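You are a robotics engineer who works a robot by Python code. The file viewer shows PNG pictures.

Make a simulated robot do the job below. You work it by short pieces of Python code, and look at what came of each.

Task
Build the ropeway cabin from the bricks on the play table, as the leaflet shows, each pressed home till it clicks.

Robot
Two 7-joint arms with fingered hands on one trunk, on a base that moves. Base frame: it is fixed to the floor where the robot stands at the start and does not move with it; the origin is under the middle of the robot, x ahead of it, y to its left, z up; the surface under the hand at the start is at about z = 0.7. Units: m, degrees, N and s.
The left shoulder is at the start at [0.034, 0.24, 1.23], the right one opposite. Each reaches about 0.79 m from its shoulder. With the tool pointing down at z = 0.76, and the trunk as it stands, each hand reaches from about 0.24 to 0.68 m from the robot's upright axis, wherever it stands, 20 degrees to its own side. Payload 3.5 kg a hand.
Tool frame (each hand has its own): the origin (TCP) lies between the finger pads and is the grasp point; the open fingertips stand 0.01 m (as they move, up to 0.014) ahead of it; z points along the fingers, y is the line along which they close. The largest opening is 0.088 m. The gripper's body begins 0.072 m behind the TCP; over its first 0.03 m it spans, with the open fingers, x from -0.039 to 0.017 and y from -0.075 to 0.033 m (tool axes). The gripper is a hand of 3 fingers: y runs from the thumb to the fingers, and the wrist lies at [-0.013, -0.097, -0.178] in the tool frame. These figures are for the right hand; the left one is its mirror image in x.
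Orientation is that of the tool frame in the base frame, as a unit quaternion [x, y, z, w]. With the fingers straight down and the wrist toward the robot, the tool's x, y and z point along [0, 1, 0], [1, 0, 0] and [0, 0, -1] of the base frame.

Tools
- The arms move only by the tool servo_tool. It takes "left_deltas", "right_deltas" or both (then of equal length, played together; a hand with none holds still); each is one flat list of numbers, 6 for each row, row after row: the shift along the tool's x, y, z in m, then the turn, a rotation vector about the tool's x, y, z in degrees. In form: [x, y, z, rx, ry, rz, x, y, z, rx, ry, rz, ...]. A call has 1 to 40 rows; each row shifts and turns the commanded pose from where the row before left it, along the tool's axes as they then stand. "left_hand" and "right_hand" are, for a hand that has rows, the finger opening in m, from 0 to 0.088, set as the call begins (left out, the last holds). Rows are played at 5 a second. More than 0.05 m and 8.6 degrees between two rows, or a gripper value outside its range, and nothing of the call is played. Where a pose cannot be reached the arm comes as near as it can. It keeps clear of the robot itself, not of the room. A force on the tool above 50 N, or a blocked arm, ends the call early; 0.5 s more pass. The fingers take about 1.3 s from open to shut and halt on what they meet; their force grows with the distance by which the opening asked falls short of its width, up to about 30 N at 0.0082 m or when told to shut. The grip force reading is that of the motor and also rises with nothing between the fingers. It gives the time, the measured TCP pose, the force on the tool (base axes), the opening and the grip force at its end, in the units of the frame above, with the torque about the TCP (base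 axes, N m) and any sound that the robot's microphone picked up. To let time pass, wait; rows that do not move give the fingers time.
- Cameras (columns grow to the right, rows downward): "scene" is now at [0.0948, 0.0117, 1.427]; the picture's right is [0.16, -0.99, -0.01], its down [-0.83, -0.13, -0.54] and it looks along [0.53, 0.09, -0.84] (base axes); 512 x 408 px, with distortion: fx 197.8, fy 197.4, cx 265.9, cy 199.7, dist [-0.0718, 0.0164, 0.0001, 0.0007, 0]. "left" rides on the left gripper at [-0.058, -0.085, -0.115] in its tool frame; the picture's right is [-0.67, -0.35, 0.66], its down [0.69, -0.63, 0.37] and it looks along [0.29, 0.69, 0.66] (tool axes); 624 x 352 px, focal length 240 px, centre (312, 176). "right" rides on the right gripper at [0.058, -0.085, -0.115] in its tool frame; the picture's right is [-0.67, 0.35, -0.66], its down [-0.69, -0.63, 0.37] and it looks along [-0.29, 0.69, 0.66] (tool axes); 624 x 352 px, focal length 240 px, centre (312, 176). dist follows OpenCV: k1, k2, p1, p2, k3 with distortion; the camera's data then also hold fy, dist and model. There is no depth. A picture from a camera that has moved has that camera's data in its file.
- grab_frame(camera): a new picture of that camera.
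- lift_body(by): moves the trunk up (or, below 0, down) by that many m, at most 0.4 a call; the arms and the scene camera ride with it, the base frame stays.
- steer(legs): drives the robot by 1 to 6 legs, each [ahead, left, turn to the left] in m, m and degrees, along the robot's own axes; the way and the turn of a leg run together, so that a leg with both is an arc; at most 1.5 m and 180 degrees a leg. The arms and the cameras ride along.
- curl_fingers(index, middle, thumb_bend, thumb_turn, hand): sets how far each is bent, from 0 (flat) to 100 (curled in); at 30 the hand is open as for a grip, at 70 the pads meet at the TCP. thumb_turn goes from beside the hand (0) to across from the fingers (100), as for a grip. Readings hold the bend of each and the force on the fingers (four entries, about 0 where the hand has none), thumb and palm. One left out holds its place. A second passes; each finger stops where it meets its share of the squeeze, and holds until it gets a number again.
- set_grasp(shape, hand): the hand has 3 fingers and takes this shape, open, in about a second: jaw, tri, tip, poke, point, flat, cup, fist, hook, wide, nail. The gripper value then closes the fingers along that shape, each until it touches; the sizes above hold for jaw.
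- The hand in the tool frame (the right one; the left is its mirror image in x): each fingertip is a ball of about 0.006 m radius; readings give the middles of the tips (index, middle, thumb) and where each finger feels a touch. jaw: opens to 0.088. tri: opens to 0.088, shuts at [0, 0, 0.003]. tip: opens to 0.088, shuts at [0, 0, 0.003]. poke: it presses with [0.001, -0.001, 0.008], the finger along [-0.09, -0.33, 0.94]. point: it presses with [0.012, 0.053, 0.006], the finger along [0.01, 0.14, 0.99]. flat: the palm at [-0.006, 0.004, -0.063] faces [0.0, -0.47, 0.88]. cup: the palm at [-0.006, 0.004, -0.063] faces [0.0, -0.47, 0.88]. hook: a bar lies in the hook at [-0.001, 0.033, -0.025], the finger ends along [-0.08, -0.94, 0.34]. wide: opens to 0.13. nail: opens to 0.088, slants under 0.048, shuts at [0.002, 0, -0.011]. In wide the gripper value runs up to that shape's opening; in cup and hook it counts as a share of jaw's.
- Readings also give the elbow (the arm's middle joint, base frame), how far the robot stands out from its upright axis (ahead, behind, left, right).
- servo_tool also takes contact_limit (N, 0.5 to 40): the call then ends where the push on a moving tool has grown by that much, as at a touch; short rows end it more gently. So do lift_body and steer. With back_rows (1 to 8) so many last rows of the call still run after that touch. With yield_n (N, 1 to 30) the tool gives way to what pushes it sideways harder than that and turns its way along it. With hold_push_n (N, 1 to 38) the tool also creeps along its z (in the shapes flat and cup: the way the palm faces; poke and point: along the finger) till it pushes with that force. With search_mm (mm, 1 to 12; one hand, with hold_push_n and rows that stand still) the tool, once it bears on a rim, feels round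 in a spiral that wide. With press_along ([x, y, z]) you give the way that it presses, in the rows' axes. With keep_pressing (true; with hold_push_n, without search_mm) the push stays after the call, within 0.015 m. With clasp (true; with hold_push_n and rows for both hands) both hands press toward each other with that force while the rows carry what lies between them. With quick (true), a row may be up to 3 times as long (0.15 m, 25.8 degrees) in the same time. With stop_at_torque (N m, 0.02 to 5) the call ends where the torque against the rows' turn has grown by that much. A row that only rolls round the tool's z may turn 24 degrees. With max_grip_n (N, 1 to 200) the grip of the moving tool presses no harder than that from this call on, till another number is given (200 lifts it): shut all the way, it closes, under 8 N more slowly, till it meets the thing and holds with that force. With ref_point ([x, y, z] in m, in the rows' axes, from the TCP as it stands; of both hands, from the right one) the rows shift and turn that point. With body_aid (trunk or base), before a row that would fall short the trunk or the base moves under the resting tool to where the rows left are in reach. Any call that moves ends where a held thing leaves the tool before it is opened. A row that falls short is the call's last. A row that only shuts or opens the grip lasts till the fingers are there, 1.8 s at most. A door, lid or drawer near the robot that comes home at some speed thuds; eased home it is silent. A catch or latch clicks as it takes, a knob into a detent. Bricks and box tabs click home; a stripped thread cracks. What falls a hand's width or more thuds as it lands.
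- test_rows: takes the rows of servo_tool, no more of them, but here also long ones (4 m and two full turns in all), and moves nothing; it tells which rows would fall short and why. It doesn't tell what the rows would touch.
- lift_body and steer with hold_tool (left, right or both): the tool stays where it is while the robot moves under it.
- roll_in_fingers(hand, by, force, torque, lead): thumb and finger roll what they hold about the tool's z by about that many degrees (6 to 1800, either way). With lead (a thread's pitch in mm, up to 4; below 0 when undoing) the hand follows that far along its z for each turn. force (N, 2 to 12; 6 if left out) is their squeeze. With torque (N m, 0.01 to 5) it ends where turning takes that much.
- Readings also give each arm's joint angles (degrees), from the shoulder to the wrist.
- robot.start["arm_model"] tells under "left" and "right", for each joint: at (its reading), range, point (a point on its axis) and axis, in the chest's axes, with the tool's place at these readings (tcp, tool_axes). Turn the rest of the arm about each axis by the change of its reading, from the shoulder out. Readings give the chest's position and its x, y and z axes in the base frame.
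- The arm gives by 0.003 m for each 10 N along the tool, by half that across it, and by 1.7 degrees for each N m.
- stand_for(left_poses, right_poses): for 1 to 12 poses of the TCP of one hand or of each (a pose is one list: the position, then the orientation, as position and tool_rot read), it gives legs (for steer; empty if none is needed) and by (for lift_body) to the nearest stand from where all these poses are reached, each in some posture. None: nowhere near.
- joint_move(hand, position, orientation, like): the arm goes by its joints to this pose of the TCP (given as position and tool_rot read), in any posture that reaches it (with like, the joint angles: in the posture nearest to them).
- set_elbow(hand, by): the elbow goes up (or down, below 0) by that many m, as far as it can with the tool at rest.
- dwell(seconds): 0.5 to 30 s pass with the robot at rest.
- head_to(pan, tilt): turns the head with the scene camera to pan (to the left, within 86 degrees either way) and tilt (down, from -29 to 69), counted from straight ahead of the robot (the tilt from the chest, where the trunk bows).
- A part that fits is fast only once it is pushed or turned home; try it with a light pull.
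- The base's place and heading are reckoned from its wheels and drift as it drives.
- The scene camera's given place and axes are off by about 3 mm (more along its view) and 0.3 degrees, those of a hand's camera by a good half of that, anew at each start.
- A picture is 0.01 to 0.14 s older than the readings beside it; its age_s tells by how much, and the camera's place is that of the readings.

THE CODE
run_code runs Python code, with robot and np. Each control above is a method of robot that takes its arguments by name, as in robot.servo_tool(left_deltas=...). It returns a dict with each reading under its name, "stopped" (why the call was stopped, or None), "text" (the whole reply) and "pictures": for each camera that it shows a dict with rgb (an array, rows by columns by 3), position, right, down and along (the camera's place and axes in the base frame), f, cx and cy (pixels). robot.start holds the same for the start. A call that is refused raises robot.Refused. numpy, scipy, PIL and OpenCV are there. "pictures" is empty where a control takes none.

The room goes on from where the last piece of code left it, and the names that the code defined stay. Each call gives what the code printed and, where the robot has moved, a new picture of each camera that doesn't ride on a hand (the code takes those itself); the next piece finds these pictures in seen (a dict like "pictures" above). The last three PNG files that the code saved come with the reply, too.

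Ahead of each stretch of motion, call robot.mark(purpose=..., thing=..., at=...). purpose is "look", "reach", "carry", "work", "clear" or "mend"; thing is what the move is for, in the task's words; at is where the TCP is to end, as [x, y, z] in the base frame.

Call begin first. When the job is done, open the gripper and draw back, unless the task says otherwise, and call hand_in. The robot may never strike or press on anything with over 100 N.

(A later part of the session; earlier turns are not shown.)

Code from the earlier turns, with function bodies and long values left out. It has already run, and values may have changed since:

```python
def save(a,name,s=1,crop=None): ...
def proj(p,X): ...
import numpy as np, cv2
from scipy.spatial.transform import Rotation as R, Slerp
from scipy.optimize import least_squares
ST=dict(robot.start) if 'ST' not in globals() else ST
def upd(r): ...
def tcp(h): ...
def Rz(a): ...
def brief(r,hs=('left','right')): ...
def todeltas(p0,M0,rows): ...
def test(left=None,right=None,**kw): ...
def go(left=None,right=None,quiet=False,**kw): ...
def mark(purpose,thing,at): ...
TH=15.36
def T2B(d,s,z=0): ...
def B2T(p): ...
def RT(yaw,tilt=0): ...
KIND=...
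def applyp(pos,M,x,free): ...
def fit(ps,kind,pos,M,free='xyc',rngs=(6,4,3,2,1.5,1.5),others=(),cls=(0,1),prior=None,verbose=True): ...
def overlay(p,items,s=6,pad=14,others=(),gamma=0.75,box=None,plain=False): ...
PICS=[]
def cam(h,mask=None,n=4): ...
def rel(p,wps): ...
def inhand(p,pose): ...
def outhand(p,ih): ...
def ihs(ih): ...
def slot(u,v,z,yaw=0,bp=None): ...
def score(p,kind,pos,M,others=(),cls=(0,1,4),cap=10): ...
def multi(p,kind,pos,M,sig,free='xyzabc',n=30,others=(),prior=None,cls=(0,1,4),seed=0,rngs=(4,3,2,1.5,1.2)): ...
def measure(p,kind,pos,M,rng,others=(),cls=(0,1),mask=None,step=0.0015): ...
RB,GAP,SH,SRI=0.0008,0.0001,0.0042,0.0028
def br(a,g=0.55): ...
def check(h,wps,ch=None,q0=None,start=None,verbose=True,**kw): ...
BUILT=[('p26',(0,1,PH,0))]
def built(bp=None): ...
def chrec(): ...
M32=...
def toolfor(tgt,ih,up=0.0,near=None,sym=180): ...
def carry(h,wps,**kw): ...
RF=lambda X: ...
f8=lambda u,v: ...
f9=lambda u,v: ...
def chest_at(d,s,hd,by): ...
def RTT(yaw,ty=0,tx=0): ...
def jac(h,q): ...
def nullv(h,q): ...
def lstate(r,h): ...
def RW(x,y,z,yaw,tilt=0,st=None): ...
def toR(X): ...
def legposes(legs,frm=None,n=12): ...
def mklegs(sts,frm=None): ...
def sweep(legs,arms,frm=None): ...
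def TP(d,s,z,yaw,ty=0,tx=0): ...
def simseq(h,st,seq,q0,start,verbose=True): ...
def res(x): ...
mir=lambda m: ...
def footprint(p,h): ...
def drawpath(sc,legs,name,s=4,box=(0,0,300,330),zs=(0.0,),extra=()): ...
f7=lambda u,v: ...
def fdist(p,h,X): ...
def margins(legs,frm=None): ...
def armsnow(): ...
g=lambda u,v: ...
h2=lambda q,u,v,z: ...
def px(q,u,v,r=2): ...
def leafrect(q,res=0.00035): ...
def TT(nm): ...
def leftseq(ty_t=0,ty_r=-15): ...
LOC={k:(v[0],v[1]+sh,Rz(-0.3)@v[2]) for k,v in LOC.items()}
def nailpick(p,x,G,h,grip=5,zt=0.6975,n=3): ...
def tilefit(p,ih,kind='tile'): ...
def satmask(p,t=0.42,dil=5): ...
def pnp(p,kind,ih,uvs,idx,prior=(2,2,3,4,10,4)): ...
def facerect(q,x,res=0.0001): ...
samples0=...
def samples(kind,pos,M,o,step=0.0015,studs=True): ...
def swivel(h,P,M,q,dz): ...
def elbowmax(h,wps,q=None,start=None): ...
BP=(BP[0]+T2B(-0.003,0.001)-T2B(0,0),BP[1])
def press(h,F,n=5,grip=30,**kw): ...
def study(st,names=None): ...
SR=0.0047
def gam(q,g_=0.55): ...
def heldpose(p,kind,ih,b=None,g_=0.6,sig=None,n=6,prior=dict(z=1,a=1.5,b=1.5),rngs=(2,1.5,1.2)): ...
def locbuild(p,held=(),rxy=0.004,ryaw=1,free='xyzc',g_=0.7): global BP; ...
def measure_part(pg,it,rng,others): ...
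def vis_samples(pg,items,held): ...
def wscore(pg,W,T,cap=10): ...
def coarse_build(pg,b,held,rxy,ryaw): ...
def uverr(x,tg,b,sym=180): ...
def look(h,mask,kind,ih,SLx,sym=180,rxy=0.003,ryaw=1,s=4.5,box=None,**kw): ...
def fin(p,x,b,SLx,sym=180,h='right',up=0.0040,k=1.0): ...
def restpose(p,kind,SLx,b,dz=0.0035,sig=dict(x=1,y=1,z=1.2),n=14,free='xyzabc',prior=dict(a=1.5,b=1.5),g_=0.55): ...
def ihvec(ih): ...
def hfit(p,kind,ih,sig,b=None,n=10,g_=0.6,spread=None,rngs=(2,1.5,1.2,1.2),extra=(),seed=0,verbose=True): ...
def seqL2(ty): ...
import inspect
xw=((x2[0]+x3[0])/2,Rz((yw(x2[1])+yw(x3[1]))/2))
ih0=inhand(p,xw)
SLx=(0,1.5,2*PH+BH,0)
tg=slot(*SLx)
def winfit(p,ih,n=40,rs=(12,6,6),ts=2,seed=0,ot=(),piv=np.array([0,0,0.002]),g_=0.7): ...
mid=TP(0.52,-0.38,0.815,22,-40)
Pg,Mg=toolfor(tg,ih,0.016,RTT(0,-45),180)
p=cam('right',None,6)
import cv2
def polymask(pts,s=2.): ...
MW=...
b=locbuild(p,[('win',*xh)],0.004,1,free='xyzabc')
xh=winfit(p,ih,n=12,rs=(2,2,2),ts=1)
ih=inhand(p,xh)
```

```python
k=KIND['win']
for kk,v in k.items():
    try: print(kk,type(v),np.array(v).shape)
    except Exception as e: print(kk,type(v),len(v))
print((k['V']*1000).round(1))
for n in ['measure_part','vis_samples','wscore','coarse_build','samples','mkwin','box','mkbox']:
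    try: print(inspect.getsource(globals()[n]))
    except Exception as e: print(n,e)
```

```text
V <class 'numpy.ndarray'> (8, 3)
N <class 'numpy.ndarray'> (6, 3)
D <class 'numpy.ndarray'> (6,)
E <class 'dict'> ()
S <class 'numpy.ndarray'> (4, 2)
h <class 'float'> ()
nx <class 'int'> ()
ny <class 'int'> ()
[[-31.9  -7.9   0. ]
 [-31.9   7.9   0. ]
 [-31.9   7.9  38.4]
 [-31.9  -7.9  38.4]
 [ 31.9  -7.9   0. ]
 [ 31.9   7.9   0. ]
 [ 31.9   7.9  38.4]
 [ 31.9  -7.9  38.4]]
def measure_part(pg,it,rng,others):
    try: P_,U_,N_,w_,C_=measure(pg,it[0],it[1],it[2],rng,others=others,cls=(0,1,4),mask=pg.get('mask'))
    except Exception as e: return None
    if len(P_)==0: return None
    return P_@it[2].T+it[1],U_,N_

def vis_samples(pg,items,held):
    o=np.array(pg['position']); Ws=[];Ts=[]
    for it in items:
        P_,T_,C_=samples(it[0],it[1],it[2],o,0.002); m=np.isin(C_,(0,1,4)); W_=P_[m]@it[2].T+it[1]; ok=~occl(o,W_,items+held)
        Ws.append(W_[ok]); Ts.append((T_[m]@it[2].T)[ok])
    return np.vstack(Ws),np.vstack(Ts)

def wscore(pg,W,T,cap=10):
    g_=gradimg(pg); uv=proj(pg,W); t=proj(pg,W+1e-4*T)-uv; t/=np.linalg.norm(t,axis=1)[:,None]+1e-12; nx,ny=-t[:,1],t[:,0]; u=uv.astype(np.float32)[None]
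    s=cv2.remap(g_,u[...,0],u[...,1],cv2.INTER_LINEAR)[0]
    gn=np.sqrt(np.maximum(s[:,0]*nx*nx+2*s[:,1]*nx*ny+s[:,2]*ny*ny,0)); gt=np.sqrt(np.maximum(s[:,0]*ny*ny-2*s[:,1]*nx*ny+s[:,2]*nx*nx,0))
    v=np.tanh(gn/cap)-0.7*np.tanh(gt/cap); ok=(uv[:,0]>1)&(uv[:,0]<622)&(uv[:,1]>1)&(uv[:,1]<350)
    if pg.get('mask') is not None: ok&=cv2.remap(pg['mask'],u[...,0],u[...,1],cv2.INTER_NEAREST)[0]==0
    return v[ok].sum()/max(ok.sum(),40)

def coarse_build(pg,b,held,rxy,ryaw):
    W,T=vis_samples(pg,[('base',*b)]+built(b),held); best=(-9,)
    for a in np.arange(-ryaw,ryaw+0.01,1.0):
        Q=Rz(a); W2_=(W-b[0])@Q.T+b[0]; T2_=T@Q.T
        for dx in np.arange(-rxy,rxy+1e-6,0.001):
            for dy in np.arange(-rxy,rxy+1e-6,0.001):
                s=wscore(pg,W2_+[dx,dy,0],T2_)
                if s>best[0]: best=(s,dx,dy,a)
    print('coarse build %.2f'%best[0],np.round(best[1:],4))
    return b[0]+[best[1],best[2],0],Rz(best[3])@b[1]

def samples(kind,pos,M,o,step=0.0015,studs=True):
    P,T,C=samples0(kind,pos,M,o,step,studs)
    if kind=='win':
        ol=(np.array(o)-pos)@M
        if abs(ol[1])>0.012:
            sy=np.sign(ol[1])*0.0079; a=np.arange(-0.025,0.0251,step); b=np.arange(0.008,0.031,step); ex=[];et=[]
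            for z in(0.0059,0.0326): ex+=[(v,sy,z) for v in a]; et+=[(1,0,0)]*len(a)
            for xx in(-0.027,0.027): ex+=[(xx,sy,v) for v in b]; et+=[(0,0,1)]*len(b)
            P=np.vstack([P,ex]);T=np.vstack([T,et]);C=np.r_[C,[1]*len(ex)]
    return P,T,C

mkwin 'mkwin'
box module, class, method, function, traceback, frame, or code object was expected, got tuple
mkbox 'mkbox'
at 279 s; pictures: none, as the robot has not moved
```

```python
WP=dict(zb=0.0059,zt=0.0326,xx=0.027,on=True)
def samples(kind,pos,M,o,step=0.0015,studs=True):
    P,T,C=samples0(kind,pos,M,o,step,studs)
    if kind=='win' and WP['on']:
        ol=(np.array(o)-pos)@M
        if abs(ol[1])>0.012:
            sy=np.sign(ol[1])*0.0079; a=np.arange(-0.025,0.0251,step); b=np.arange(0.009,0.031,step); ex=[];et=[]
            for z in(WP['zb'],WP['zt']): ex+=[(v,sy,z) for v in a]; et+=[(1,0,0)]*len(a)
            for xx in(-WP['xx'],WP['xx']): ex+=[(xx,sy,v) for v in b]; et+=[(0,0,1)]*len(b)
            P=np.vstack([P,ex]);T=np.vstack([T,et]);C=np.r_[C,[1]*len(ex)]
    return P,T,C
print(len(PICS),[np.round(q['tcp'],3).tolist() for q in PICS[-7:]])
def scan(q,xq):
    o=np.array(q['position']); sy=np.sign(((o-xq[0])@xq[1])[1])*0.0079; g_=gam(q,0.7)
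    out={}
    for nm,rng_,mk,t in [('zb',np.arange(0.004,0.0101,0.00025),lambda v:[(a,sy,v) for a in np.arange(-0.022,0.0221,0.001)],(1,0,0)),
                         ('zt',np.arange(0.029,0.0351,0.00025),lambda v:[(a,sy,v) for a in np.arange(-0.022,0.0221,0.001)],(1,0,0)),
                         ('x-',np.arange(0.024,0.0301,0.00025),lambda v:[(-v,sy,a) for a in np.arange(0.01,0.03,0.001)],(0,0,1)),
                         ('x+',np.arange(0.024,0.0301,0.00025),lambda v:[(v,sy,a) for a in np.arange(0.01,0.03,0.001)],(0,0,1))]:
        s=[wscore(g_,np.array(mk(v))@xq[1].T+xq[0],np.tile(xq[1]@t,(len(mk(v)),1)),cap=40) for v in rng_]
        out[nm]=(round(rng_[np.argmax(s)]*1000,2),round(max(s),2))
    return out
WP['on']=False
cands=[(PICS[-6],xw,'xyzc'),(PICS[-4],outhand(PICS[-4],(np.array([.0156,.0034,.0275]),R.from_rotvec([-8.5,28,4.6],degrees=True).as_matrix()@ihvec(ih0)[1])),'xyzabc'),
 (PICS[-3],outhand(PICS[-3],(np.array([.0227,.0058,.0191]),R.from_rotvec([-13.2,45.5,8.7],degrees=True).as_matrix()@ihvec(ih0)[1])),'xyzabc'),
 (PICS[-2],outhand(PICS[-2],(np.array([.0235,.0051,.0182]),R.from_rotvec([-11.1,49.3,8.6],degrees=True).as_matrix()@ihvec(ih0)[1])),'xyzabc'),(p,xh,'xyzabc')]
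for i,(q,xq,fr) in enumerate(cands):
    if i>0: q['mask']=MW
    xq=fit(gam(q,0.7),'win',*xq,free=fr,rngs=(2,1.5,1.2,1.2),cls=(0,1,4),verbose=False); print(ihs(inhand(q,xq)),round(score(q,'win',*xq),2),scan(q,xq))
WP['on']=True
```

```text
93 [[0.811, 0.222, 0.766], [0.811, 0.222, 0.766], [0.813, 0.244, 0.737], [0.813, 0.244, 0.737], [0.861, -0.052, 0.803], [0.863, -0.052, 0.802], [0.917, -0.229, 0.778]]
inhand [26.5 21.4 57.2] rot [-0.6 25.1 -1. ] 0.53 {'zb': (np.float64(6.0), np.float64(0.62)), 'zt': (np.float64(31.75), np.float64(0.39)), 'x-': (np.float64(27.25), np.float64(0.23)), 'x+': (np.float64(26.75), np.float64(0.19))}
inhand [15.8  2.9 26.7] rot [-8.5 28.4  4.3] 0.59 {'zb': (np.float64(6.0), np.float64(0.59)), 'zt': (np.float64(31.5), np.float64(0.07)), 'x-': (np.float64(27.5), np.float64(0.23)), 'x+': (np.float64(30.0), np.float64(0.17))}
inhand [22.7  5.3 18.6] rot [-13.1  45.4   8.5] 0.67 {'zb': (np.float64(7.25), np.float64(0.49)), 'zt': (np.float64(31.25), np.float64(0.21)), 'x-': (np.float64(27.25), np.float64(0.38)), 'x+': (np.float64(30.0), np.float64(0.37))}
inhand [23.4  4.6 17.8] rot [-10.8  49.    8.5] 0.71 {'zb': (np.float64(7.0), np.float64(0.39)), 'zt': (np.float64(31.5), np.float64(0.21)), 'x-': (np.float64(27.25), np.float64(0.39)), 'x+': (np.float64(30.0), np.float64(0.36))}
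inhand [24.2  3.8 18.6] rot [-7.7 50.3  9.5] 0.58 {'zb': (np.float64(7.25), np.float64(0.4)), 'zt': (np.float64(31.75), np.float64(0.13)), 'x-': (np.float64(27.0), np.float64(0.2)), 'x+': (np.float64(30.0), np.float64(0.35))}
at 279 s; pictures: none, as the robot has not moved
```

```python
WP.update(zb=0.0064,zt=0.0319,on=False)
def near(p,x,b,SLx,up,sym=180,h='right',n=2,**kw):
    tg=slot(*SLx,bp=b); Pg,Mg=toolfor((tg[0]+b[1][:,2]*up,tg[1]),inhand(p,x),0,p['M'],sym)
    rv=R.from_matrix(Mg@p['M'].T).as_rotvec(degrees=True); dv=Pg-p['tcp']; print('move',(dv*1000).round(2),rv.round(2))
    assert np.linalg.norm(rv)<12 and np.linalg.norm(dv)<0.03
    wps=[(Pg-[0,0,dv[2]*0.45],Mg),(Pg,Mg)] if dv[2]<-0.005 else [(Pg,Mg)]
    return go(**{h:rel(p,wps)},vmax=0.012,amax=0.006,blend=0.002,wmax=5,**kw)
def wlook(SLx,ih,mask=None,h='right',rs=(1.5,1.5,1.5),ts=0.7,n=8,box=(200,100,330,290),s=6,rxy=0.002):
    p=cam(h,mask,6); b=locbuild(p,[('win',*outhand(p,ih))],rxy,1,free='xyzabc')
    xh=winfit(p,ih,n=n,rs=rs,ts=ts); print(uverr(xh,slot(*SLx,bp=b),b))
    save(overlay(p,[('win',*xh),('base',*b)]+built(b),s,box=box),'a.png'); return p,xh,b,inhand(p,xh)
xh=fit(gam(p,0.7),'win',*xh,free='xyzabc',rngs=(1.5,1.2),cls=(0,1,4),verbose=False); ih=inhand(p,xh)
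r=near(p,xh,b,SLx,0.0062)
p,xh,b,ih=wlook(SLx,ih,MW)
```

```text
move [ 2.04  0.92 -9.29] [ 0.58 -2.76  2.86]
t 279.8 stopped None {'right_touch': [[0.0043, 0.0054, -0.0007], [-0.0079, 0.0077, 0.0031], [-0.0005, -0.0075, 0.0015]], "right joints allow a turn about the tool's z of": [90.0, -90.0], 'stops so far': 2}
  right [ 0.9177 -0.2286  0.7698] yaw 22.0 z [ 0.175 -0.752 -0.635] F [1.2, 0.4, 0.3] M [-0.02, -0.03, 0.0] op 0.0096 g 8.0 ff [1.5, 5.4, 0.0, 0.0, 6.9, 0.1]
   err mm [-0.6 -1.2  0.4] deg [-0.05 -0.16 -0.19] q [49.5, 68.1, -34.9, 84.9, 61.5, -117.0, 66.0] n 3
coarse build 0.60 [0. 0. 0.]
build [ 0.504  -0.4618  0.701 ] yaw 91.45 n 1301 med 0.36
0.564 inhand [24.4  3.9 18.4] rot [-8.1 50.8  9.8]
0.564 inhand [24.4  3.9 18.4] rot [-8.1 50.8  9.8]
0.564 inhand [24.4  3.9 18.4] rot [-8.1 50.8  9.8]
0.564 inhand [24.4  3.9 18.4] rot [-8.1 50.8  9.8]
OFF u,v,z mm [-0.02  0.18  7.34]  rot about u,v,z [-0.47  0.66 -0.27]
at 280 s; pictures: scene, a.png
```

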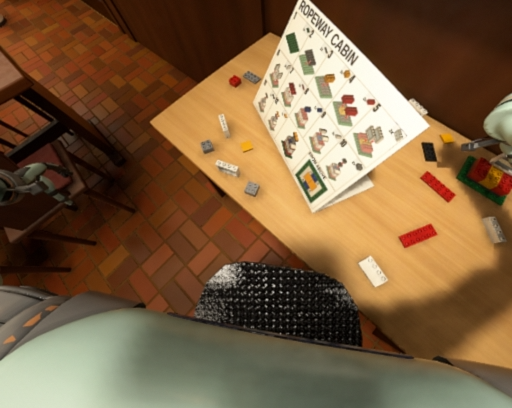

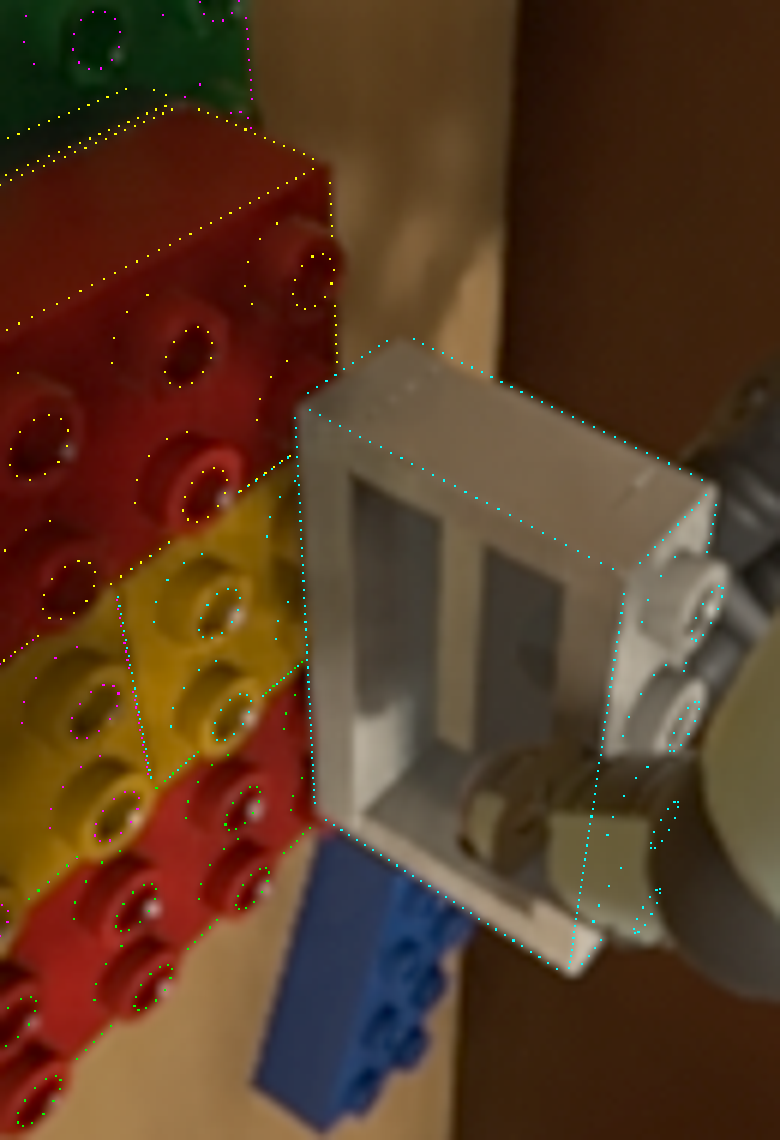

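```python
for g_ in (0.7,1.0,1.5):
    xq=fit(gam(p,g_),'win',*xh,free='xyzabc',rngs=(1.5,1.2,1.2),cls=(0,1,4),verbose=False); print(g_,uverr(xq,slot(*SLx,bp=b),b))
    xq=fit(gam(p,g_),'win',*xh,free='xyzabc',rngs=(1.5,1.2,1.2),cls=(0,1),verbose=False); print(g_,'no studs',uverr(xq,slot(*SLx,bp=b),b))
ray=xh[0]-p['position']; print('ray uvz',(b[1].T@ray/np.linalg.norm(ray)*[1,-1,1]).round(2),np.linalg.norm(ray))
for q in (PICS[-4],PICS[-3]):
    hw=[('win',*outhand(q,(np.array([.023,.005,.018]),R.from_rotvec([-12,47,8.6],degrees=True).as_matrix()@ihvec(ih0)[1])))]
    for nm in ('W3','K','tR'):
        k_,ps_,M_=LOC[nm]
        xq=multi(q,k_,ps_,M_,dict(x=3,y=3,c=2),free='xyc',n=12,others=hw)
        xq=fit(q,k_,*xq,free='xyzc',rngs=(1.5,1.2,1.2),cls=(0,1,4),others=hw,verbose=False); print('   ',nm,B2T(xq[0]).round(4),round(score(q,k_,*xq),2))
```

```text
0.7 OFF u,v,z mm [0.06 0.14 7.37]  rot about u,v,z [-0.52  0.68 -0.25]
0.7 no studs OFF u,v,z mm [-0.05  0.21  7.3 ]  rot about u,v,z [-0.48  0.64 -0.31]
1.0 OFF u,v,z mm [-0.68  0.59  7.1 ]  rot about u,v,z [-0.31  0.57 -0.42]
1.0 no studs OFF u,v,z mm [-0.76  0.64  7.04]  rot about u,v,z [-0.3   0.55 -0.46]
1.5 OFF u,v,z mm [-1.08  0.86  7.04]  rot about u,v,z [-0.35  0.4  -0.39]
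1.5 no studs OFF u,v,z mm [-1.15  0.91  6.99]  rot about u,v,z [-0.33  0.37 -0.42]
ray uvz [-0.71  0.53 -0.47] 0.166335030199773
win scores [0.648, 0.648, 0.648, 0.648, 0.573, 0.543]
win pos [0.8905 0.0423 0.7   ] yaw 87.34 up [0. 0.] moved [-0.  0.  0.] n 208 med 0.18 in 0.97
    W3 [ 0.5716 -0.1965  0.7036] 0.56
p24 scores [0.725, 0.725, 0.725, 0.502, 0.502, 0.5]
p24 pos [ 0.829  -0.0866  0.7   ] yaw 52.62 up [0. 0.] moved [0. 0. 0.] n 279 med 0.17 in 0.99
    K [ 0.4817 -0.3032  0.6995] 0.72
tile scores [0.653, 0.653, 0.653, 0.653, 0.653, 0.653]
tile pos [ 0.9141 -0.0835  0.7   ] yaw 65.72 up [0. 0.] moved [-0.  0.  0.] n 120 med 0.12 in 0.97
    tR [ 0.57   -0.3248  0.6937] 0.66
win scores [0.629, 0.629, 0.629, 0.629, 0.628, 0.526]
win pos [0.8913 0.0449 0.7   ] yaw 87.86 up [0. 0.] moved [-0. -0.  0.] n 212 med 0.17 in 0.95
    W3 [ 0.5725 -0.1945  0.704 ] 0.57
p24 scores [0.723, 0.723, 0.723, 0.723, 0.723, 0.723]
p24 pos [ 0.8295 -0.085   0.7   ] yaw 52.72 up [0. 0.] moved [0. 0. 0.] n 279 med 0.14 in 0.99
    K [ 0.4821 -0.3016  0.7004] 0.73
tile scores [0.601, 0.601, 0.601, 0.601, 0.601, 0.601]
tile pos [ 0.9148 -0.0817  0.7   ] yaw 65.32 up [0. 0.] moved [ 0. -0.  0.] n 120 med 0.12 in 0.96
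    tR [ 0.5664 -0.3214  0.6991] 0.6
at 280 s; pictures: none, as the robot has not moved
```

```python
W3x=(np.array([0.8909,0.0436,0.7]),Rz(87.6))
for q,xq,nm in ((PICS[-7],xw,'L2'),(PICS[-4],W3x,'W3'),(PICS[-3],W3x,'W3')):
    hw=[] if nm=='L2' else [('win',*outhand(q,(np.array([.023,.005,.018]),R.from_rotvec([-12,47,8.6],degrees=True).as_matrix()@ihvec(ih0)[1])))]
    for on in (False,True):
      WP['on']=on; o=[]
      for g_ in (0.7,1,1.5,2.2,3):
        x_=fit(gam(q,g_),'win',*xq,free='xyc',rngs=(2,1.5),cls=(0,1,4),others=hw,verbose=False)
        x_=fit(gam(q,g_),'win',*x_,free='xyzc',rngs=(1.5,1.2,1.2),cls=(0,1,4),others=hw,verbose=False); o.append(round((x_[0][2]-0.7)*1000,1))
      print(nm,on,o)
WP['on']=False
q=PICS[-3]; x_=fit(q,'win',*W3x,free='xyc',rngs=(2,1.5),cls=(0,1,4),others=hw,verbose=False)
save(overlay(q,[('win',*x_)],12,pad=8,gamma=1),'a.png')
```

```text
L2 False [np.float64(2.4), np.float64(2.3), np.float64(2.1), np.float64(1.8), np.float64(1.4)]
L2 True [np.float64(2.3), np.float64(2.1), np.float64(2.0), np.float64(1.7), np.float64(1.3)]
W3 False [np.float64(2.5), np.float64(3.7), np.float64(3.8), np.float64(3.2), np.float64(2.7)]
W3 True [np.float64(1.5), np.float64(2.1), np.float64(3.3), np.float64(2.9), np.float64(2.7)]
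W3 False [np.float64(3.1), np.float64(4.0), np.float64(4.8), np.float64(4.4), np.float64(4.1)]
W3 True [np.float64(2.7), np.float64(3.1), np.float64(4.2), np.float64(4.3), np.float64(4.1)]
at 280 s; pictures: a.png
```

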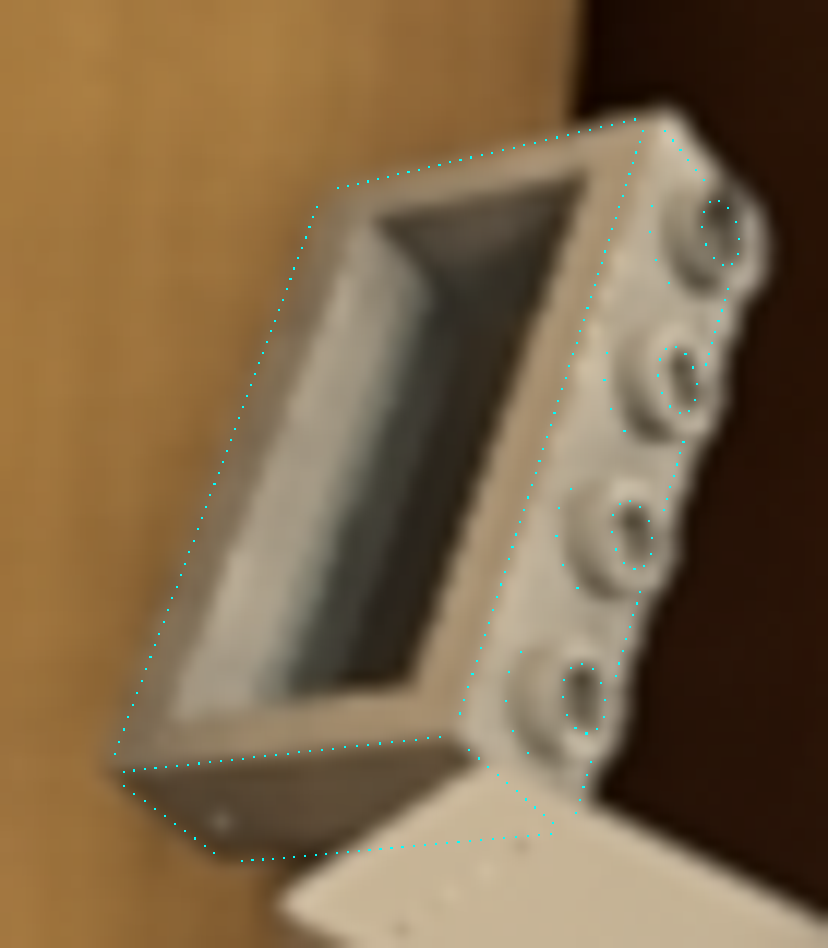

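```python
def dimfit(q,kind,xq,free,hw=(),g_=1.0,fixL=False,n=3):
    pg=gam(q,g_); V=KIND[kind]['V']; d0=np.array([V[:,0].max()*2,V[:,1].max()*2,V[:,2].max()])
    P_,U_,N_,w_,C_=measure(pg,kind,xq[0],xq[1],1.8,others=hw,cls=(0,1),mask=pg.get('mask'))
    def f(v):
        x_=applyp(xq[0],xq[1],v[3:],free); dd=v[:3]/1000
        e=((proj(pg,(P_*(1+dd/d0))@x_[1].T+x_[0])-U_)*N_).sum(1)
        return np.r_[e,v[0]*(10 if fixL else 0)]
    s=least_squares(f,np.zeros(3+len(free)),loss='cauchy',f_scale=0.3)
    J=s.jac; cov=np.linalg.pinv(J.T@J)*0.2**2*4
    return (d0*1000+s.x[:3]).round(2),np.sqrt(np.diag(cov))[:3].round(2),np.median(abs(s.fun)).round(2)
for q,xq,nm in ((PICS[-7],xw,'L2'),(PICS[-4],W3x,'W3'),(PICS[-3],W3x,'W3')):
    hw=[] if nm=='L2' else [('win',*outhand(q,(np.array([.023,.005,.018]),R.from_rotvec([-12,47,8.6],degrees=True).as_matrix()@ihvec(ih0)[1])))]
    x_=fit(q,'win',*xq,free='xyc',rngs=(2,1.5),cls=(0,1,4),others=hw,verbose=False)
    for g_ in (1,2): print(nm,g_,dimfit(q,'win',x_,'xyc',hw,g_))
for q,i_ in ((PICS[-5],([.0158,.0029,.0267],[-8.5,28.4,4.3])),(PICS[-4],([.0227,.0053,.0186],[-13.1,45.4,8.5])),(PICS[-3],([.0234,.0046,.0178],[-10.8,49,8.5])),(PICS[-2],([.0242,.0038,.0186],[-7.7,50.3,9.5])),(p,([.0244,.0039,.0184],[-8.1,50.8,9.8]))):
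    x_=outhand(q,(np.array(i_[0]),R.from_rotvec(i_[1],degrees=True).as_matrix()@ihvec(ih0)[1]))
    print(dimfit(q,'win',x_,'xyzabc',(),1,True),dimfit(q,'win',x_,'xyzabc',(),2,True))
q=PICS[-3]; print('K',dimfit(q,'p24',(np.array([0.8295,-0.085,0.7]),Rz(52.72)),'xyc'))
print(KIND['p24']['V'].max(0),KIND['b24']['V'].max(0))
```

```text
L2 1 (array([64.64, 15.9 , 38.68]), array([0.35, 0.14, 0.13]), np.float64(0.17))
L2 2 (array([64.38, 15.71, 38.74]), array([0.32, 0.14, 0.13]), np.float64(0.16))
W3 1 (array([64.55, 17.11, 39.17]), array([0.34, 0.21, 0.16]), np.float64(0.11))
W3 2 (array([64.41, 16.56, 39.21]), array([0.32, 0.2 , 0.15]), np.float64(0.1))
W3 1 (array([65.06, 17.07, 39.3 ]), array([0.33, 0.26, 0.16]), np.float64(0.14))
W3 2 (array([65.09, 16.56, 39.3 ]), array([0.3 , 0.21, 0.16]), np.float64(0.12))
(array([63.8 , 15.67, 37.75]), array([0.04, 0.2 , 0.57]), np.float64(0.15)) (array([63.8 , 15.74, 37.68]), array([0.04, 0.21, 0.54]), np.float64(0.15))
(array([63.8 , 15.6 , 36.79]), array([0.04, 0.3 , 0.73]), np.float64(0.09)) (array([63.8 , 15.57, 37.33]), array([0.04, 0.29, 0.69]), np.float64(0.08))
(array([63.8 , 15.61, 37.2 ]), array([0.04, 0.36, 0.8 ]), np.float64(0.13)) (array([63.8 , 15.87, 38.51]), array([0.04, 0.34, 0.76]), np.float64(0.1))
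(array([63.8 , 16.27, 39.82]), array([0.04, 0.45, 0.72]), np.float64(0.16)) (array([63.8 , 15.77, 39.04]), array([0.04, 0.35, 0.55]), np.float64(0.13))
(array([63.8 , 16.22, 38.47]), array([0.04, 0.4 , 0.69]), np.float64(0.15)) (array([63.8 , 15.89, 38.12]), array([0.04, 0.34, 0.56]), np.float64(0.15))
K (array([64.28, 32.05,  5.66]), array([0.19, 0.21, 0.45]), np.float64(0.09))
[0.0319 0.0159 0.0064] [0.0319 0.0159 0.0192]
at 280 s; pictures: none, as the robot has not moved
```

```python
xq=fit(gam(p,1.25),'win',*xh,free='xyzabc',rngs=(1.5,1.2,1.2),cls=(0,1,4),verbose=False); print(uverr(xq,slot(*SLx,bp=b),b))
fin(p,xq,b,SLx,up=0.0048)
r=press('right',3,4,grip=None)
print(ST['right_fingertips'],ST['right_finger forces'])
def wlook(SLx,ih,mask=None,h='right',rs=(1.5,1.5,1.5),ts=0.7,n=8,box=(200,100,330,290),s=6,rxy=0.002):
    p=cam(h,mask,6); b=locbuild(p,[('win',*outhand(p,ih))],rxy,1,free='xyzabc')
    xh=winfit(p,ih,n=n,rs=rs,ts=ts,g_=1.0)
    xh=fit(gam(p,1.25),'win',*xh,free='xyzabc',rngs=(1.5,1.2,1.2),cls=(0,1,4),verbose=False); print(uverr(xh,slot(*SLx,bp=b),b))
    save(overlay(p,[('win',*xh),('base',*b)]+built(b),s,box=box),'a.png'); return p,xh,b,inhand(p,xh)
p,xh,b,ih=wlook(SLx,inhand(p,xq),MW)
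```

```text
OFF u,v,z mm [-0.91  0.75  7.05]  rot about u,v,z [-0.32  0.49 -0.42]
move [-0.9   0.97 -2.25] [-0.56  0.16  0.42]
t 281.4 stopped None {'left_mean force': [-0.01, -0.17, -0.11], 'right_mean force': [0.59, -0.51, 3.18], 'right_touch': [[0.0059, 0.0032, 0.0029], [-0.0083, 0.0066, 0.003], [-0.0002, -0.0082, 0.0019]], "right joints allow a turn about the tool's z of": [90.0, -90.0], 'stops so far': 2}
  right [ 0.9169 -0.2269  0.7683] yaw 22.4 z [ 0.18  -0.755 -0.63 ] F [-0.5, 0.9, 2.7] M [0.02, -0.01, -0.01] op 0.0098 g 8.1 ff [1.7, 5.5, 0.0, 0.0, 6.5, 0.0]
HEARD None
[[0.0049, 0.0076, 0.0027], [-0.0087, 0.0099, 0.0035], [0.001, -0.0118, 0.0022]] [1.7, 5.5, 0.0, 0.0, 6.5, 0.0]
coarse build 0.59 [ 0.    -0.002  0.   ]
build [ 0.5027 -0.4631  0.7004] yaw 91.38 n 1293 med 0.38
0.595 inhand [23.6  6.  18.1] rot [-10.6  50.6  13.8]
0.595 inhand [23.6  6.  18.1] rot [-10.6  50.6  13.8]
0.595 inhand [23.6  6.  18.1] rot [-10.6  50.6  13.8]
0.595 inhand [23.6  6.  18.1] rot [-10.6  50.6  13.8]
OFF u,v,z mm [0.7  2.14 6.17]  rot about u,v,z [-4.16  0.12 -2.35]
at 281 s; pictures: scene, a.png
```

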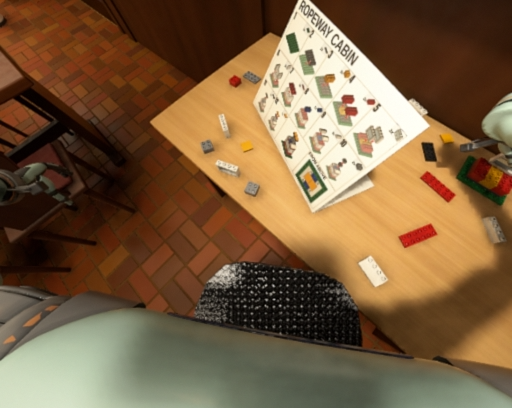

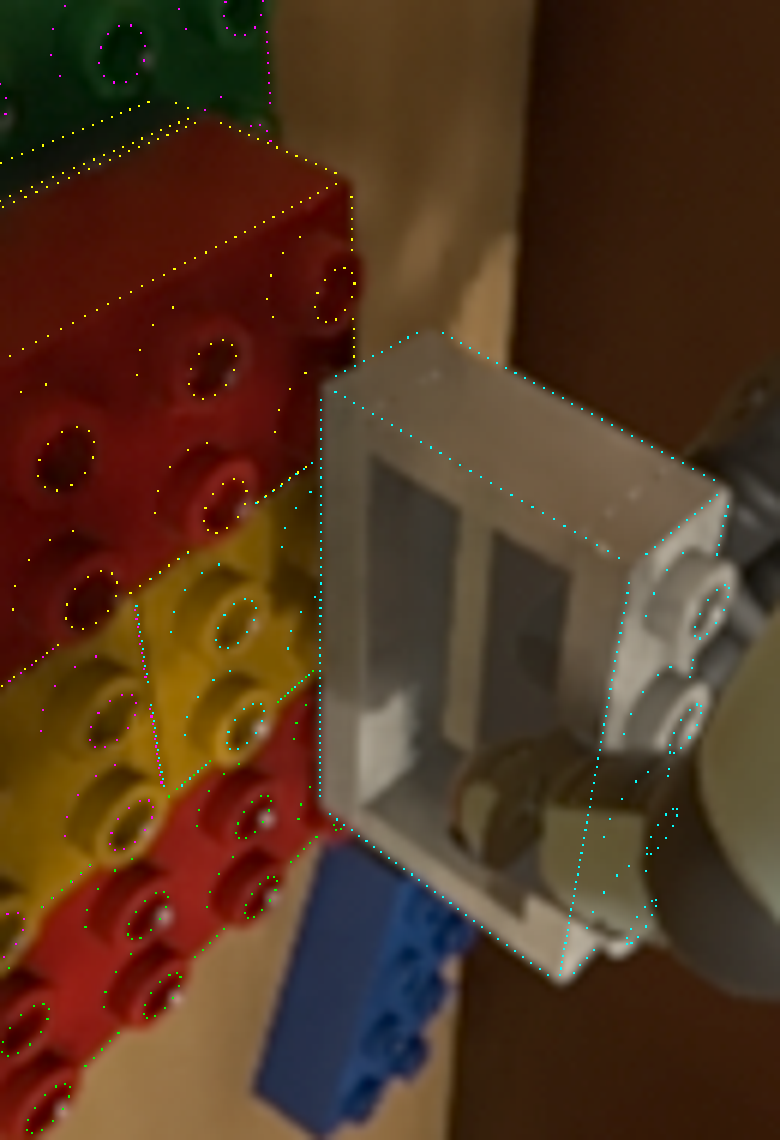

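```python
print('SH',SH,SR,SRI)
F0=ihvec(ih0)[1]
def mkih(t,r): return (np.array(t)/1000,R.from_rotvec(r,degrees=True).as_matrix()@F0)
data=[(mkih([15.8,2.9,26.7],[-8.5,28.4,4.3]),[[0.005,0.0074,-0.0031],[-0.0082,0.0062,0.0033],[0.001,-0.0076,0.0017]],[[0.0055,0.0072,0.0019],[-0.0092,0.0102,0.0022],[0.0009,-0.0119,0.0018]]),
(mkih([22.7,5.3,18.6],[-13.1,45.4,8.5]),[[0.0039,0.0053,-0.0006],[-0.0079,0.0071,0.0026],[-0.0004,-0.0078,0.0011]],[[0.0031,0.006,0.0022],[-0.0087,0.0099,0.0035],[0.001,-0.0112,0.002]]),
(mkih([23.4,4.6,17.8],[-10.8,49,8.5]),[[0.0039,0.0043,-0.0009],[-0.0089,0.0066,0.0044],[0.0002,-0.0066,0.0023]],[[0.0031,0.006,0.0022],[-0.0087,0.0099,0.0035],[0.0006,-0.0114,0.0014]]),
(mkih([24.2,3.8,18.6],[-7.7,50.3,9.5]),[[0.0042,0.005,-0.0008],[-0.0085,0.0071,0.0041],[-0.001,-0.0078,0.0028]],[[0.0049,0.0076,0.0027],[-0.0087,0.0099,0.0035],[-0.0002,-0.0121,0.002]]),
(mkih([24.4,3.9,18.4],[-8.1,50.8,9.8]),[[0.0043,0.0054,-0.0007],[-0.0079,0.0077,0.0031],[-0.0005,-0.0075,0.0015]],[[0.0049,0.0076,0.0027],[-0.0087,0.0099,0.0035],[-0.0002,-0.0121,0.002]]),
(ih,ST['right_touch'],ST['right_fingertips'])]
cpos=p['M'].T@(p['position']-p['tcp'])
for i_,t_,f_ in data:
    print('touch',((np.array(t_)-i_[0])@i_[1]*1000).round(1).tolist(),' tips',((np.array(f_)-i_[0])@i_[1]*1000).round(1).tolist())
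c_=ih[0]+ih[1]@[0,0,0.02]; ray=(c_-cpos)/np.linalg.norm(c_-cpos); print('ray in window frame',(ray@ih[1]).round(2),ihs(ih))
save(br(p['rgb'],0.6),'b.png',9,(225,130,335,275))
```

```text
SH 0.0042 0.0047 0.0028
touch [[-5.0, 9.3, 30.2], [9.7, 8.7, 31.0], [1.4, -5.7, 30.3]]  tips [[-3.0, 8.4, 25.7], [9.9, 12.9, 31.8], [1.7, -9.9, 31.0]]
touch [[-0.8, 6.9, 26.0], [9.6, 10.7, 31.4], [4.0, -5.0, 31.1]]  tips [[1.8, 7.3, 24.4], [10.7, 13.5, 30.6], [3.9, -8.8, 30.4]]
touch [[-1.6, 5.7, 26.4], [10.6, 10.0, 31.9], [3.8, -4.5, 29.5]]  tips [[1.2, 7.2, 24.6], [9.6, 13.2, 31.5], [3.2, -9.2, 30.8]]
touch [[-2.6, 6.1, 27.1], [9.0, 10.5, 33.2], [4.6, -5.6, 31.1]]  tips [[-0.5, 8.3, 23.9], [8.4, 13.3, 33.2], [3.9, -9.9, 31.8]]
touch [[-2.6, 6.6, 26.8], [7.8, 11.2, 33.3], [3.3, -5.1, 31.6]]  tips [[-0.5, 8.5, 23.8], [8.4, 13.5, 33.2], [3.9, -9.7, 31.9]]
touch [[-1.2, 2.8, 23.5], [7.1, 10.1, 33.1], [3.3, -6.3, 31.6]]  tips [[-1.4, 7.3, 23.3], [7.2, 13.3, 32.2], [3.2, -10.1, 31.4]]
ray in window frame [ 0.72  0.57 -0.4 ] inhand [23.3  6.4 18.7] rot [-10.4  50.6  14. ]
at 281 s; pictures: b.png
```

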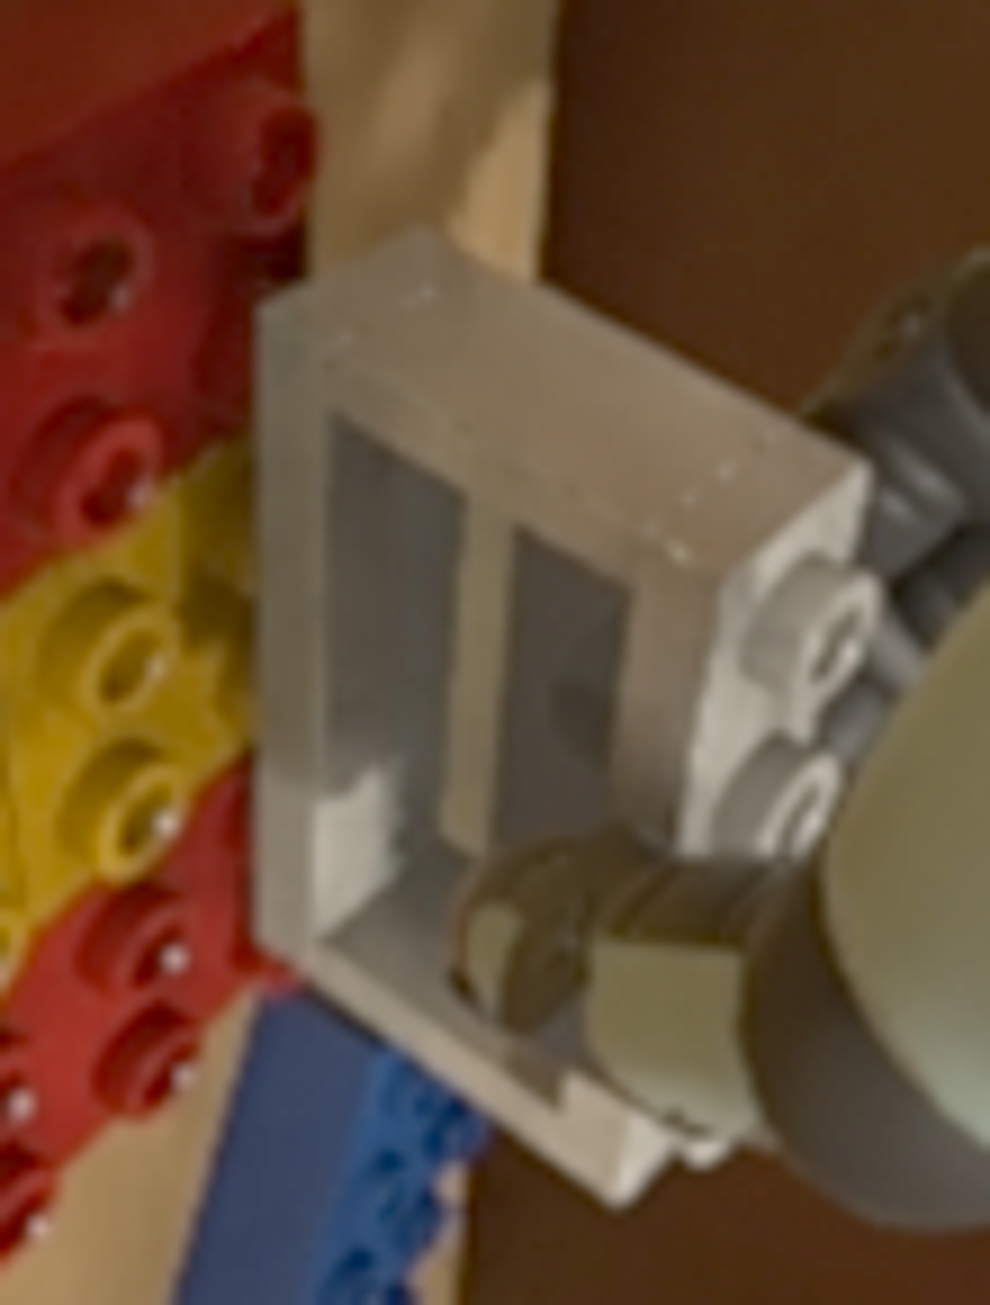

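```python
for i,q in enumerate(PICS):
    h_=q['h']; s_=q['st']; 
    if q['tcp'][2]<0.76 and h_=='right': print(i,s_.get('time_s'),B2T(q['tcp']).round(4),s_[h_+'_ft_force'],s_.get(h_+'_mean force'),s_[h_+'_opening'],s_[h_+'_shape'],s_[h_+'_gripper_force'])
```

```text
0 16.3 [ 0.1972 -0.5318  0.7168] [-0.3, -1.1, 3.7] None 0.0463 jaw 0.1
1 17.4 [ 0.1771 -0.5338  0.7229] [0.4, -0.1, -0.1] None 0.0458 jaw 0.1
2 18.8 [ 0.1765 -0.5325  0.7106] [0.0, 0.5, 1.3] None 0.0459 jaw 0.0
3 19.9 [ 0.1772 -0.5324  0.7121] [0.3, 0.1, 6.0] [-0.04, -0.24, 1.52] 0.0282 jaw 5.3
4 21.3 [ 0.1765 -0.5327  0.7219] [0.0, -0.6, 0.1] [-0.04, -0.24, 1.52] 0.0193 jaw 10.2
5 23.6 [ 0.1764 -0.5327  0.7218] [0.0, 0.8, 0.6] [0.15, 0.15, -0.06] 0.0405 nail 0.1
6 26.5 [ 0.1779 -0.5332  0.6974] [0.7, -0.1, 3.1] [0.34, 0.98, 3.0] 0.0281 nail 5.4
7 27.7 [ 0.1786 -0.5318  0.7217] [-0.3, -0.9, -0.7] [0.34, 0.98, 3.0] 0.0255 nail 5.7
8 31.6 [ 0.5123 -0.4625  0.7187] [0.9, -0.2, -0.4] [0.34, 0.98, 3.0] 0.0246 nail 6.0
9 33.4 [ 0.5218 -0.465   0.716 ] [0.1, 0.2, -0.7] [0.34, 0.98, 3.0] 0.01 nail 0.1
10 36.7 [ 0.5225 -0.4674  0.7415] [0.5, 0.4, 0.5] [0.34, 0.98, 3.0] 0.0 poke 0.0
11 38.9 [ 0.5183 -0.4665  0.7235] [5.9, 1.0, 20.7] [3.01, 0.53, 12.83] 0.0 poke 0.1
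12 40.4 [ 0.5187 -0.4672  0.7214] [4.1, -0.8, 33.2] [4.57, -0.51, 29.66] 0.0 poke 0.0
13 41.7 [ 0.5112 -0.478   0.7457] [-0.5, 1.1, -0.2] [4.57, -0.51, 29.66] 0.0 poke 0.1
14 46.1 [ 0.5102 -0.4801  0.7448] [0.0, 0.3, 0.6] [4.57, -0.51, 29.66] 0.0 poke 0.0
15 50.5 [ 0.5161 -0.1482  0.7416] [-0.6, -0.1, 0.2] [4.57, -0.51, 29.66] 0.1101 wide 0.0
16 54.0 [ 0.5183 -0.151   0.7054] [-0.5, -0.1, -0.4] [4.57, -0.51, 29.66] 0.1032 wide 0.0
17 55.5 [ 0.5184 -0.1504  0.7085] [-1.0, 1.8, 5.5] [-0.69, 1.08, 6.41] 0.0898 wide 0.1
18 60.9 [ 0.5184 -0.1527  0.7236] [-1.1, -0.1, 0.4] [0.22, 0.55, 7.11] 0.0688 wide 10.1
19 65.0 [ 0.5126 -0.1388  0.7165] [-0.3, 0.1, -0.5] [0.22, 0.55, 7.11] 0.0438 nail 0.0
20 68.7 [ 0.5116 -0.139   0.6964] [1.3, 0.0, 2.4] [0.62, 0.05, 2.31] 0.0279 nail 4.7
21 72.8 [ 0.4891 -0.4647  0.7209] [0.8, 0.4, 0.7] [0.62, 0.05, 2.31] 0.0251 nail 4.5
22 74.4 [ 0.4885 -0.4635  0.712 ] [1.2, 0.1, 2.1] [0.62, 0.05, 2.31] 0.0251 nail 4.3
23 78.6 [ 0.4903 -0.4698  0.741 ] [0.7, -0.3, 0.3] [0.62, 0.05, 2.31] 0.0001 poke 0.1
24 81.4 [ 0.4945 -0.4689  0.7209] [5.5, -7.9, 33.2] [4.2, -3.51, 21.11] 0.0001 poke 0.0
26 90.6 [ 0.0533 -0.1213  0.7542] [0.1, -0.5, -0.9] [4.2, -3.51, 21.11] 0.0525 jaw 0.2
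27 93.4 [ 0.0513 -0.1212  0.7174] [0.3, 0.3, 0.1] [0.16, 0.16, -0.03] 0.0252 jaw 20.3
28 98.5 [ 0.5267 -0.4666  0.7447] [0.7, 0.4, 0.1] [0.16, 0.16, -0.03] 0.0227 jaw 20.5
29 102.0 [ 0.5278 -0.4706  0.7365] [0.5, 0.9, 1.0] [0.16, 0.16, -0.03] 0.0229 jaw 19.7
30 104.1 [ 0.5293 -0.47    0.7333] [0.0, 0.6, 1.3] [0.16, 0.16, -0.03] 0.0229 jaw 20.4
31 105.5 [ 0.53   -0.471   0.7294] [0.3, -1.4, 16.2] [0.54, -1.17, 11.32] 0.0218 jaw 30.1
33 113.9 [ 0.0623 -0.2371  0.7159] [-0.7, 0.2, -0.2] [-0.02, 0.0, 0.05] 0.0253 jaw 20.2
34 118.2 [ 0.4894 -0.4672  0.7597] [0.4, -0.3, 0.8] [-0.02, 0.0, 0.05] 0.023 jaw 19.9
35 119.4 [ 0.4949 -0.4661  0.733 ] [-0.6, 0.6, 0.0] [-0.02, 0.0, 0.05] 0.0229 jaw 20.3
36 121.2 [ 0.4939 -0.4664  0.7273] [1.5, -1.6, 16.0] [1.31, -0.72, 11.5] 0.0213 jaw 29.4
37 121.2 [ 0.4939 -0.4664  0.7273] [1.5, -1.6, 16.0] [1.31, -0.72, 11.5] 0.0213 jaw 29.4
71 216.3 [0.497  0.3521 0.7493] [-0.3, 0.2, 0.7] [0.17, -0.03, -0.09] 0.0799 jaw 0.1
72 219.6 [0.4953 0.356  0.7157] [0.6, -0.6, 1.2] [-0.23, 0.08, -0.18] 0.0581 jaw 15.8
80 252.4 [ 0.5045 -0.4934  0.7357] [0.9, 0.9, 0.8] [-0.06, 0.39, 0.05] 0.0567 jaw 16.0
81 253.0 [ 0.5028 -0.494   0.7334] [1.0, 0.7, 0.7] [-0.06, 0.39, 0.05] 0.0567 jaw 16.1
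82 254.8 [ 0.5025 -0.4916  0.7291] [-0.6, -3.2, 26.6] [-0.95, -1.77, 18.85] 0.0497 jaw 29.9
83 255.7 [ 0.5044 -0.4916  0.7309] [0.0, 1.0, 0.3] [-0.95, -1.77, 18.85] 0.0485 jaw 30.3
84 257.8 [ 0.5042 -0.4906  0.7255] [-2.3, -4.2, 28.9] [-0.44, -2.09, 17.36] 0.0487 jaw 29.9
88 271.1 [0.553  0.0198 0.7366] [0.5, 0.3, -0.1] [0.1, 0.05, 0.38] 0.0123 jaw 11.3
89 271.1 [0.553  0.0198 0.7366] [0.5, 0.3, -0.1] [0.1, 0.05, 0.38] 0.0123 jaw 11.3
at 281 s; pictures: none, as the robot has not moved
```

```python
BPs=BP; BUs=list(BUILT); BUILT[:]=BUs[:5]; SLr=BUs[5][1]
try:
  for i in (82,83,84):
    q=PICS[i]; BP=(T2B(0.5037,-0.4612,0.7),Rz(91+TH))
    bb=locbuild(q,[('b24',*slot(*SLr))],0.004,1,free='xyzabc')
    for g_ in (0.6,1.0):
        x_=restpose(q,'b24',SLr,bb,dz=0.0035 if i<84 else 0,n=8,g_=g_)
finally:
    BUILT[:]=BUs; BP=BPs
```

```text
coarse build 0.66 [-0.002  0.    -1.   ]
build [ 0.5021 -0.4608  0.6997] yaw 90.53 n 958 med 0.31
b24 scores [0.57, 0.57, 0.53, 0.53, 0.487, 0.465]
b24 pos [ 0.8991 -0.2645  0.7171] yaw -163.85 up [ 0.011 -0.014] moved [-0.1  0.1  0.1] n 126 med 0.06 in 0.98
inhand [-1.3 -0.8 12.1] rot [1.2 2.8 0.6]
OFF u,v,z mm [-0.37 -0.38  4.63]  rot about u,v,z [0.45 0.9  0.27]
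b24 scores [0.618, 0.617, 0.573, 0.558, 0.558, 0.492]
b24 pos [ 0.8994 -0.2647  0.7169] yaw -163.89 up [ 0.009 -0.012] moved [-0.1  0.1 -0.1] n 125 med 0.06 in 0.98
inhand [-1.5 -0.6 12.3] rot [1.1 2.7 0.7]
OFF u,v,z mm [-0.61 -0.21  4.38]  rot about u,v,z [0.41 0.74 0.23]
coarse build 0.65 [0.001 0.    0.   ]
build [ 0.5039 -0.4613  0.7004] yaw 91.13 n 960 med 0.28
b24 scores [0.603, 0.602, 0.602, 0.597, 0.534, 0.51]
b24 pos [ 0.9011 -0.2642  0.7175] yaw -163.40 up [-0.     0.013] moved [ 0.  -0.1  0.1] n 135 med 0.07 in 0.98
inhand [-1.4 -0.6 13.5] rot [0.5 1.1 0.4]
OFF u,v,z mm [-0.1  -0.62  4.32]  rot about u,v,z [ 0.21 -0.84  0.11]
b24 scores [0.649, 0.648, 0.638, 0.638, 0.611, 0.575]
b24 pos [ 0.9009 -0.2635  0.717 ] yaw -163.89 up [ 0.013 -0.02 ] moved [-0.1  0.2 -0. ] n 134 med 0.14 in 1.00
inhand [-0.7 -0.6 13.9] rot [0.7 3.1 0.9]
OFF u,v,z mm [ 0.6  -0.6   3.84]  rot about u,v,z [ 0.43  1.19 -0.39]
coarse build 0.67 [0. 0. 0.]
build [ 0.5037 -0.4612  0.7005] yaw 90.98 n 942 med 0.27
b24 scores [0.633, 0.628, 0.628, 0.627, 0.609, 0.586]
b24 pos [ 0.9003 -0.264   0.7145] yaw -163.65 up [0.002 0.019] moved [ 0.  -0.2  0. ] n 121 med 0.08 in 1.00
inhand [-2.3 -1.3 11. ] rot [ 1.6 -0.1  0.3]
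OFF u,v,z mm [ 0.13 -1.09  1.15]  rot about u,v,z [ 0.49 -0.93  0.01]
b24 scores [0.698, 0.697, 0.697, 0.696, 0.695, 0.692]
b24 pos [ 0.9002 -0.2634  0.714 ] yaw -164.15 up [ 0.012 -0.011] moved [-1.3  0.4  0.9] n 124 med 0.13 in 1.00
inhand [-1.6 -1.2 11.4] rot [1.6 1.7 0.8]
OFF u,v,z mm [ 0.76 -1.    0.72]  rot about u,v,z [ 0.55  0.87 -0.49]
at 281 s; pictures: none, as the robot has not moved
```

```python
def push(p,x,dl):
    c=x[0]+x[1]@[0,0,0.012]; v=c-p['position']; return x[0]+v/np.linalg.norm(v)*dl,x[1]
xt=push(p,xh,0.0031); print(uverr(xt,slot(*SLx,bp=b),b))
tg=slot(*SLx,bp=b); Pg,Mg=toolfor((tg[0]+b[1][:,2]*0.0060,tg[1]),inhand(p,xt),0,p['M'],180)
print((Pg-p['tcp'])*1000,R.from_matrix(Mg@p['M'].T).as_rotvec(degrees=True))
wps=rel(p,[(p['tcp']+[0,0,0.002],p['M']),(Pg,Mg)])
P_,M_=tcp('right')
r=upd(robot.servo_tool(right_deltas=todeltas(P_-[0,0,0.0012],M_,wps))); brief(r,['right'])
p,xh,b,ih=wlook(SLx,ih,MW); xt=push(p,xh,0.0031); print('true',uverr(xt,slot(*SLx,bp=b),b))
```

```text
OFF u,v,z mm [-1.55  3.87  4.91]  rot about u,v,z [-4.16  0.12 -2.35]
[-1.99754225  1.0281204   1.1888885 ] [-1.29761943  3.94848943  2.3617848 ]
t 282.2 stopped None {'right_touch': [[0.0049, 0.0031, 0.0017], [-0.0078, 0.0059, 0.0026], [-0.0011, -0.0079, 0.0019]], "right joints allow a turn about the tool's z of": [100.0, -90.0], 'stops so far': 2}
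  right [ 0.916  -0.2256  0.7695] yaw 24.8 z [ 0.163 -0.764 -0.624] F [0.3, -0.2, 0.3] M [0.01, 0.02, -0.02] op 0.0079 g 7.6 ff [1.7, 5.3, 0.1, 0.1, 6.8, 0.1]
coarse build 0.59 [0.001 0.001 0.   ]
build [ 0.5032 -0.4623  0.6996] yaw 91.34 n 1299 med 0.37
0.606 inhand [23.8  5.6 18.2] rot [-11.1  50.8  11.6]
0.606 inhand [23.8  5.6 18.2] rot [-11.1  50.8  11.6]
0.606 inhand [23.8  5.6 18.2] rot [-11.1  50.8  11.6]
0.606 inhand [23.8  5.6 18.2] rot [-11.1  50.8  11.6]
OFF u,v,z mm [ 3.05 -2.24  8.6 ]  rot about u,v,z [0.01 0.55 2.25]
true OFF u,v,z mm [ 0.87 -0.52  7.23]  rot about u,v,z [0.01 0.55 2.25]
at 282 s; pictures: scene, a.png
```

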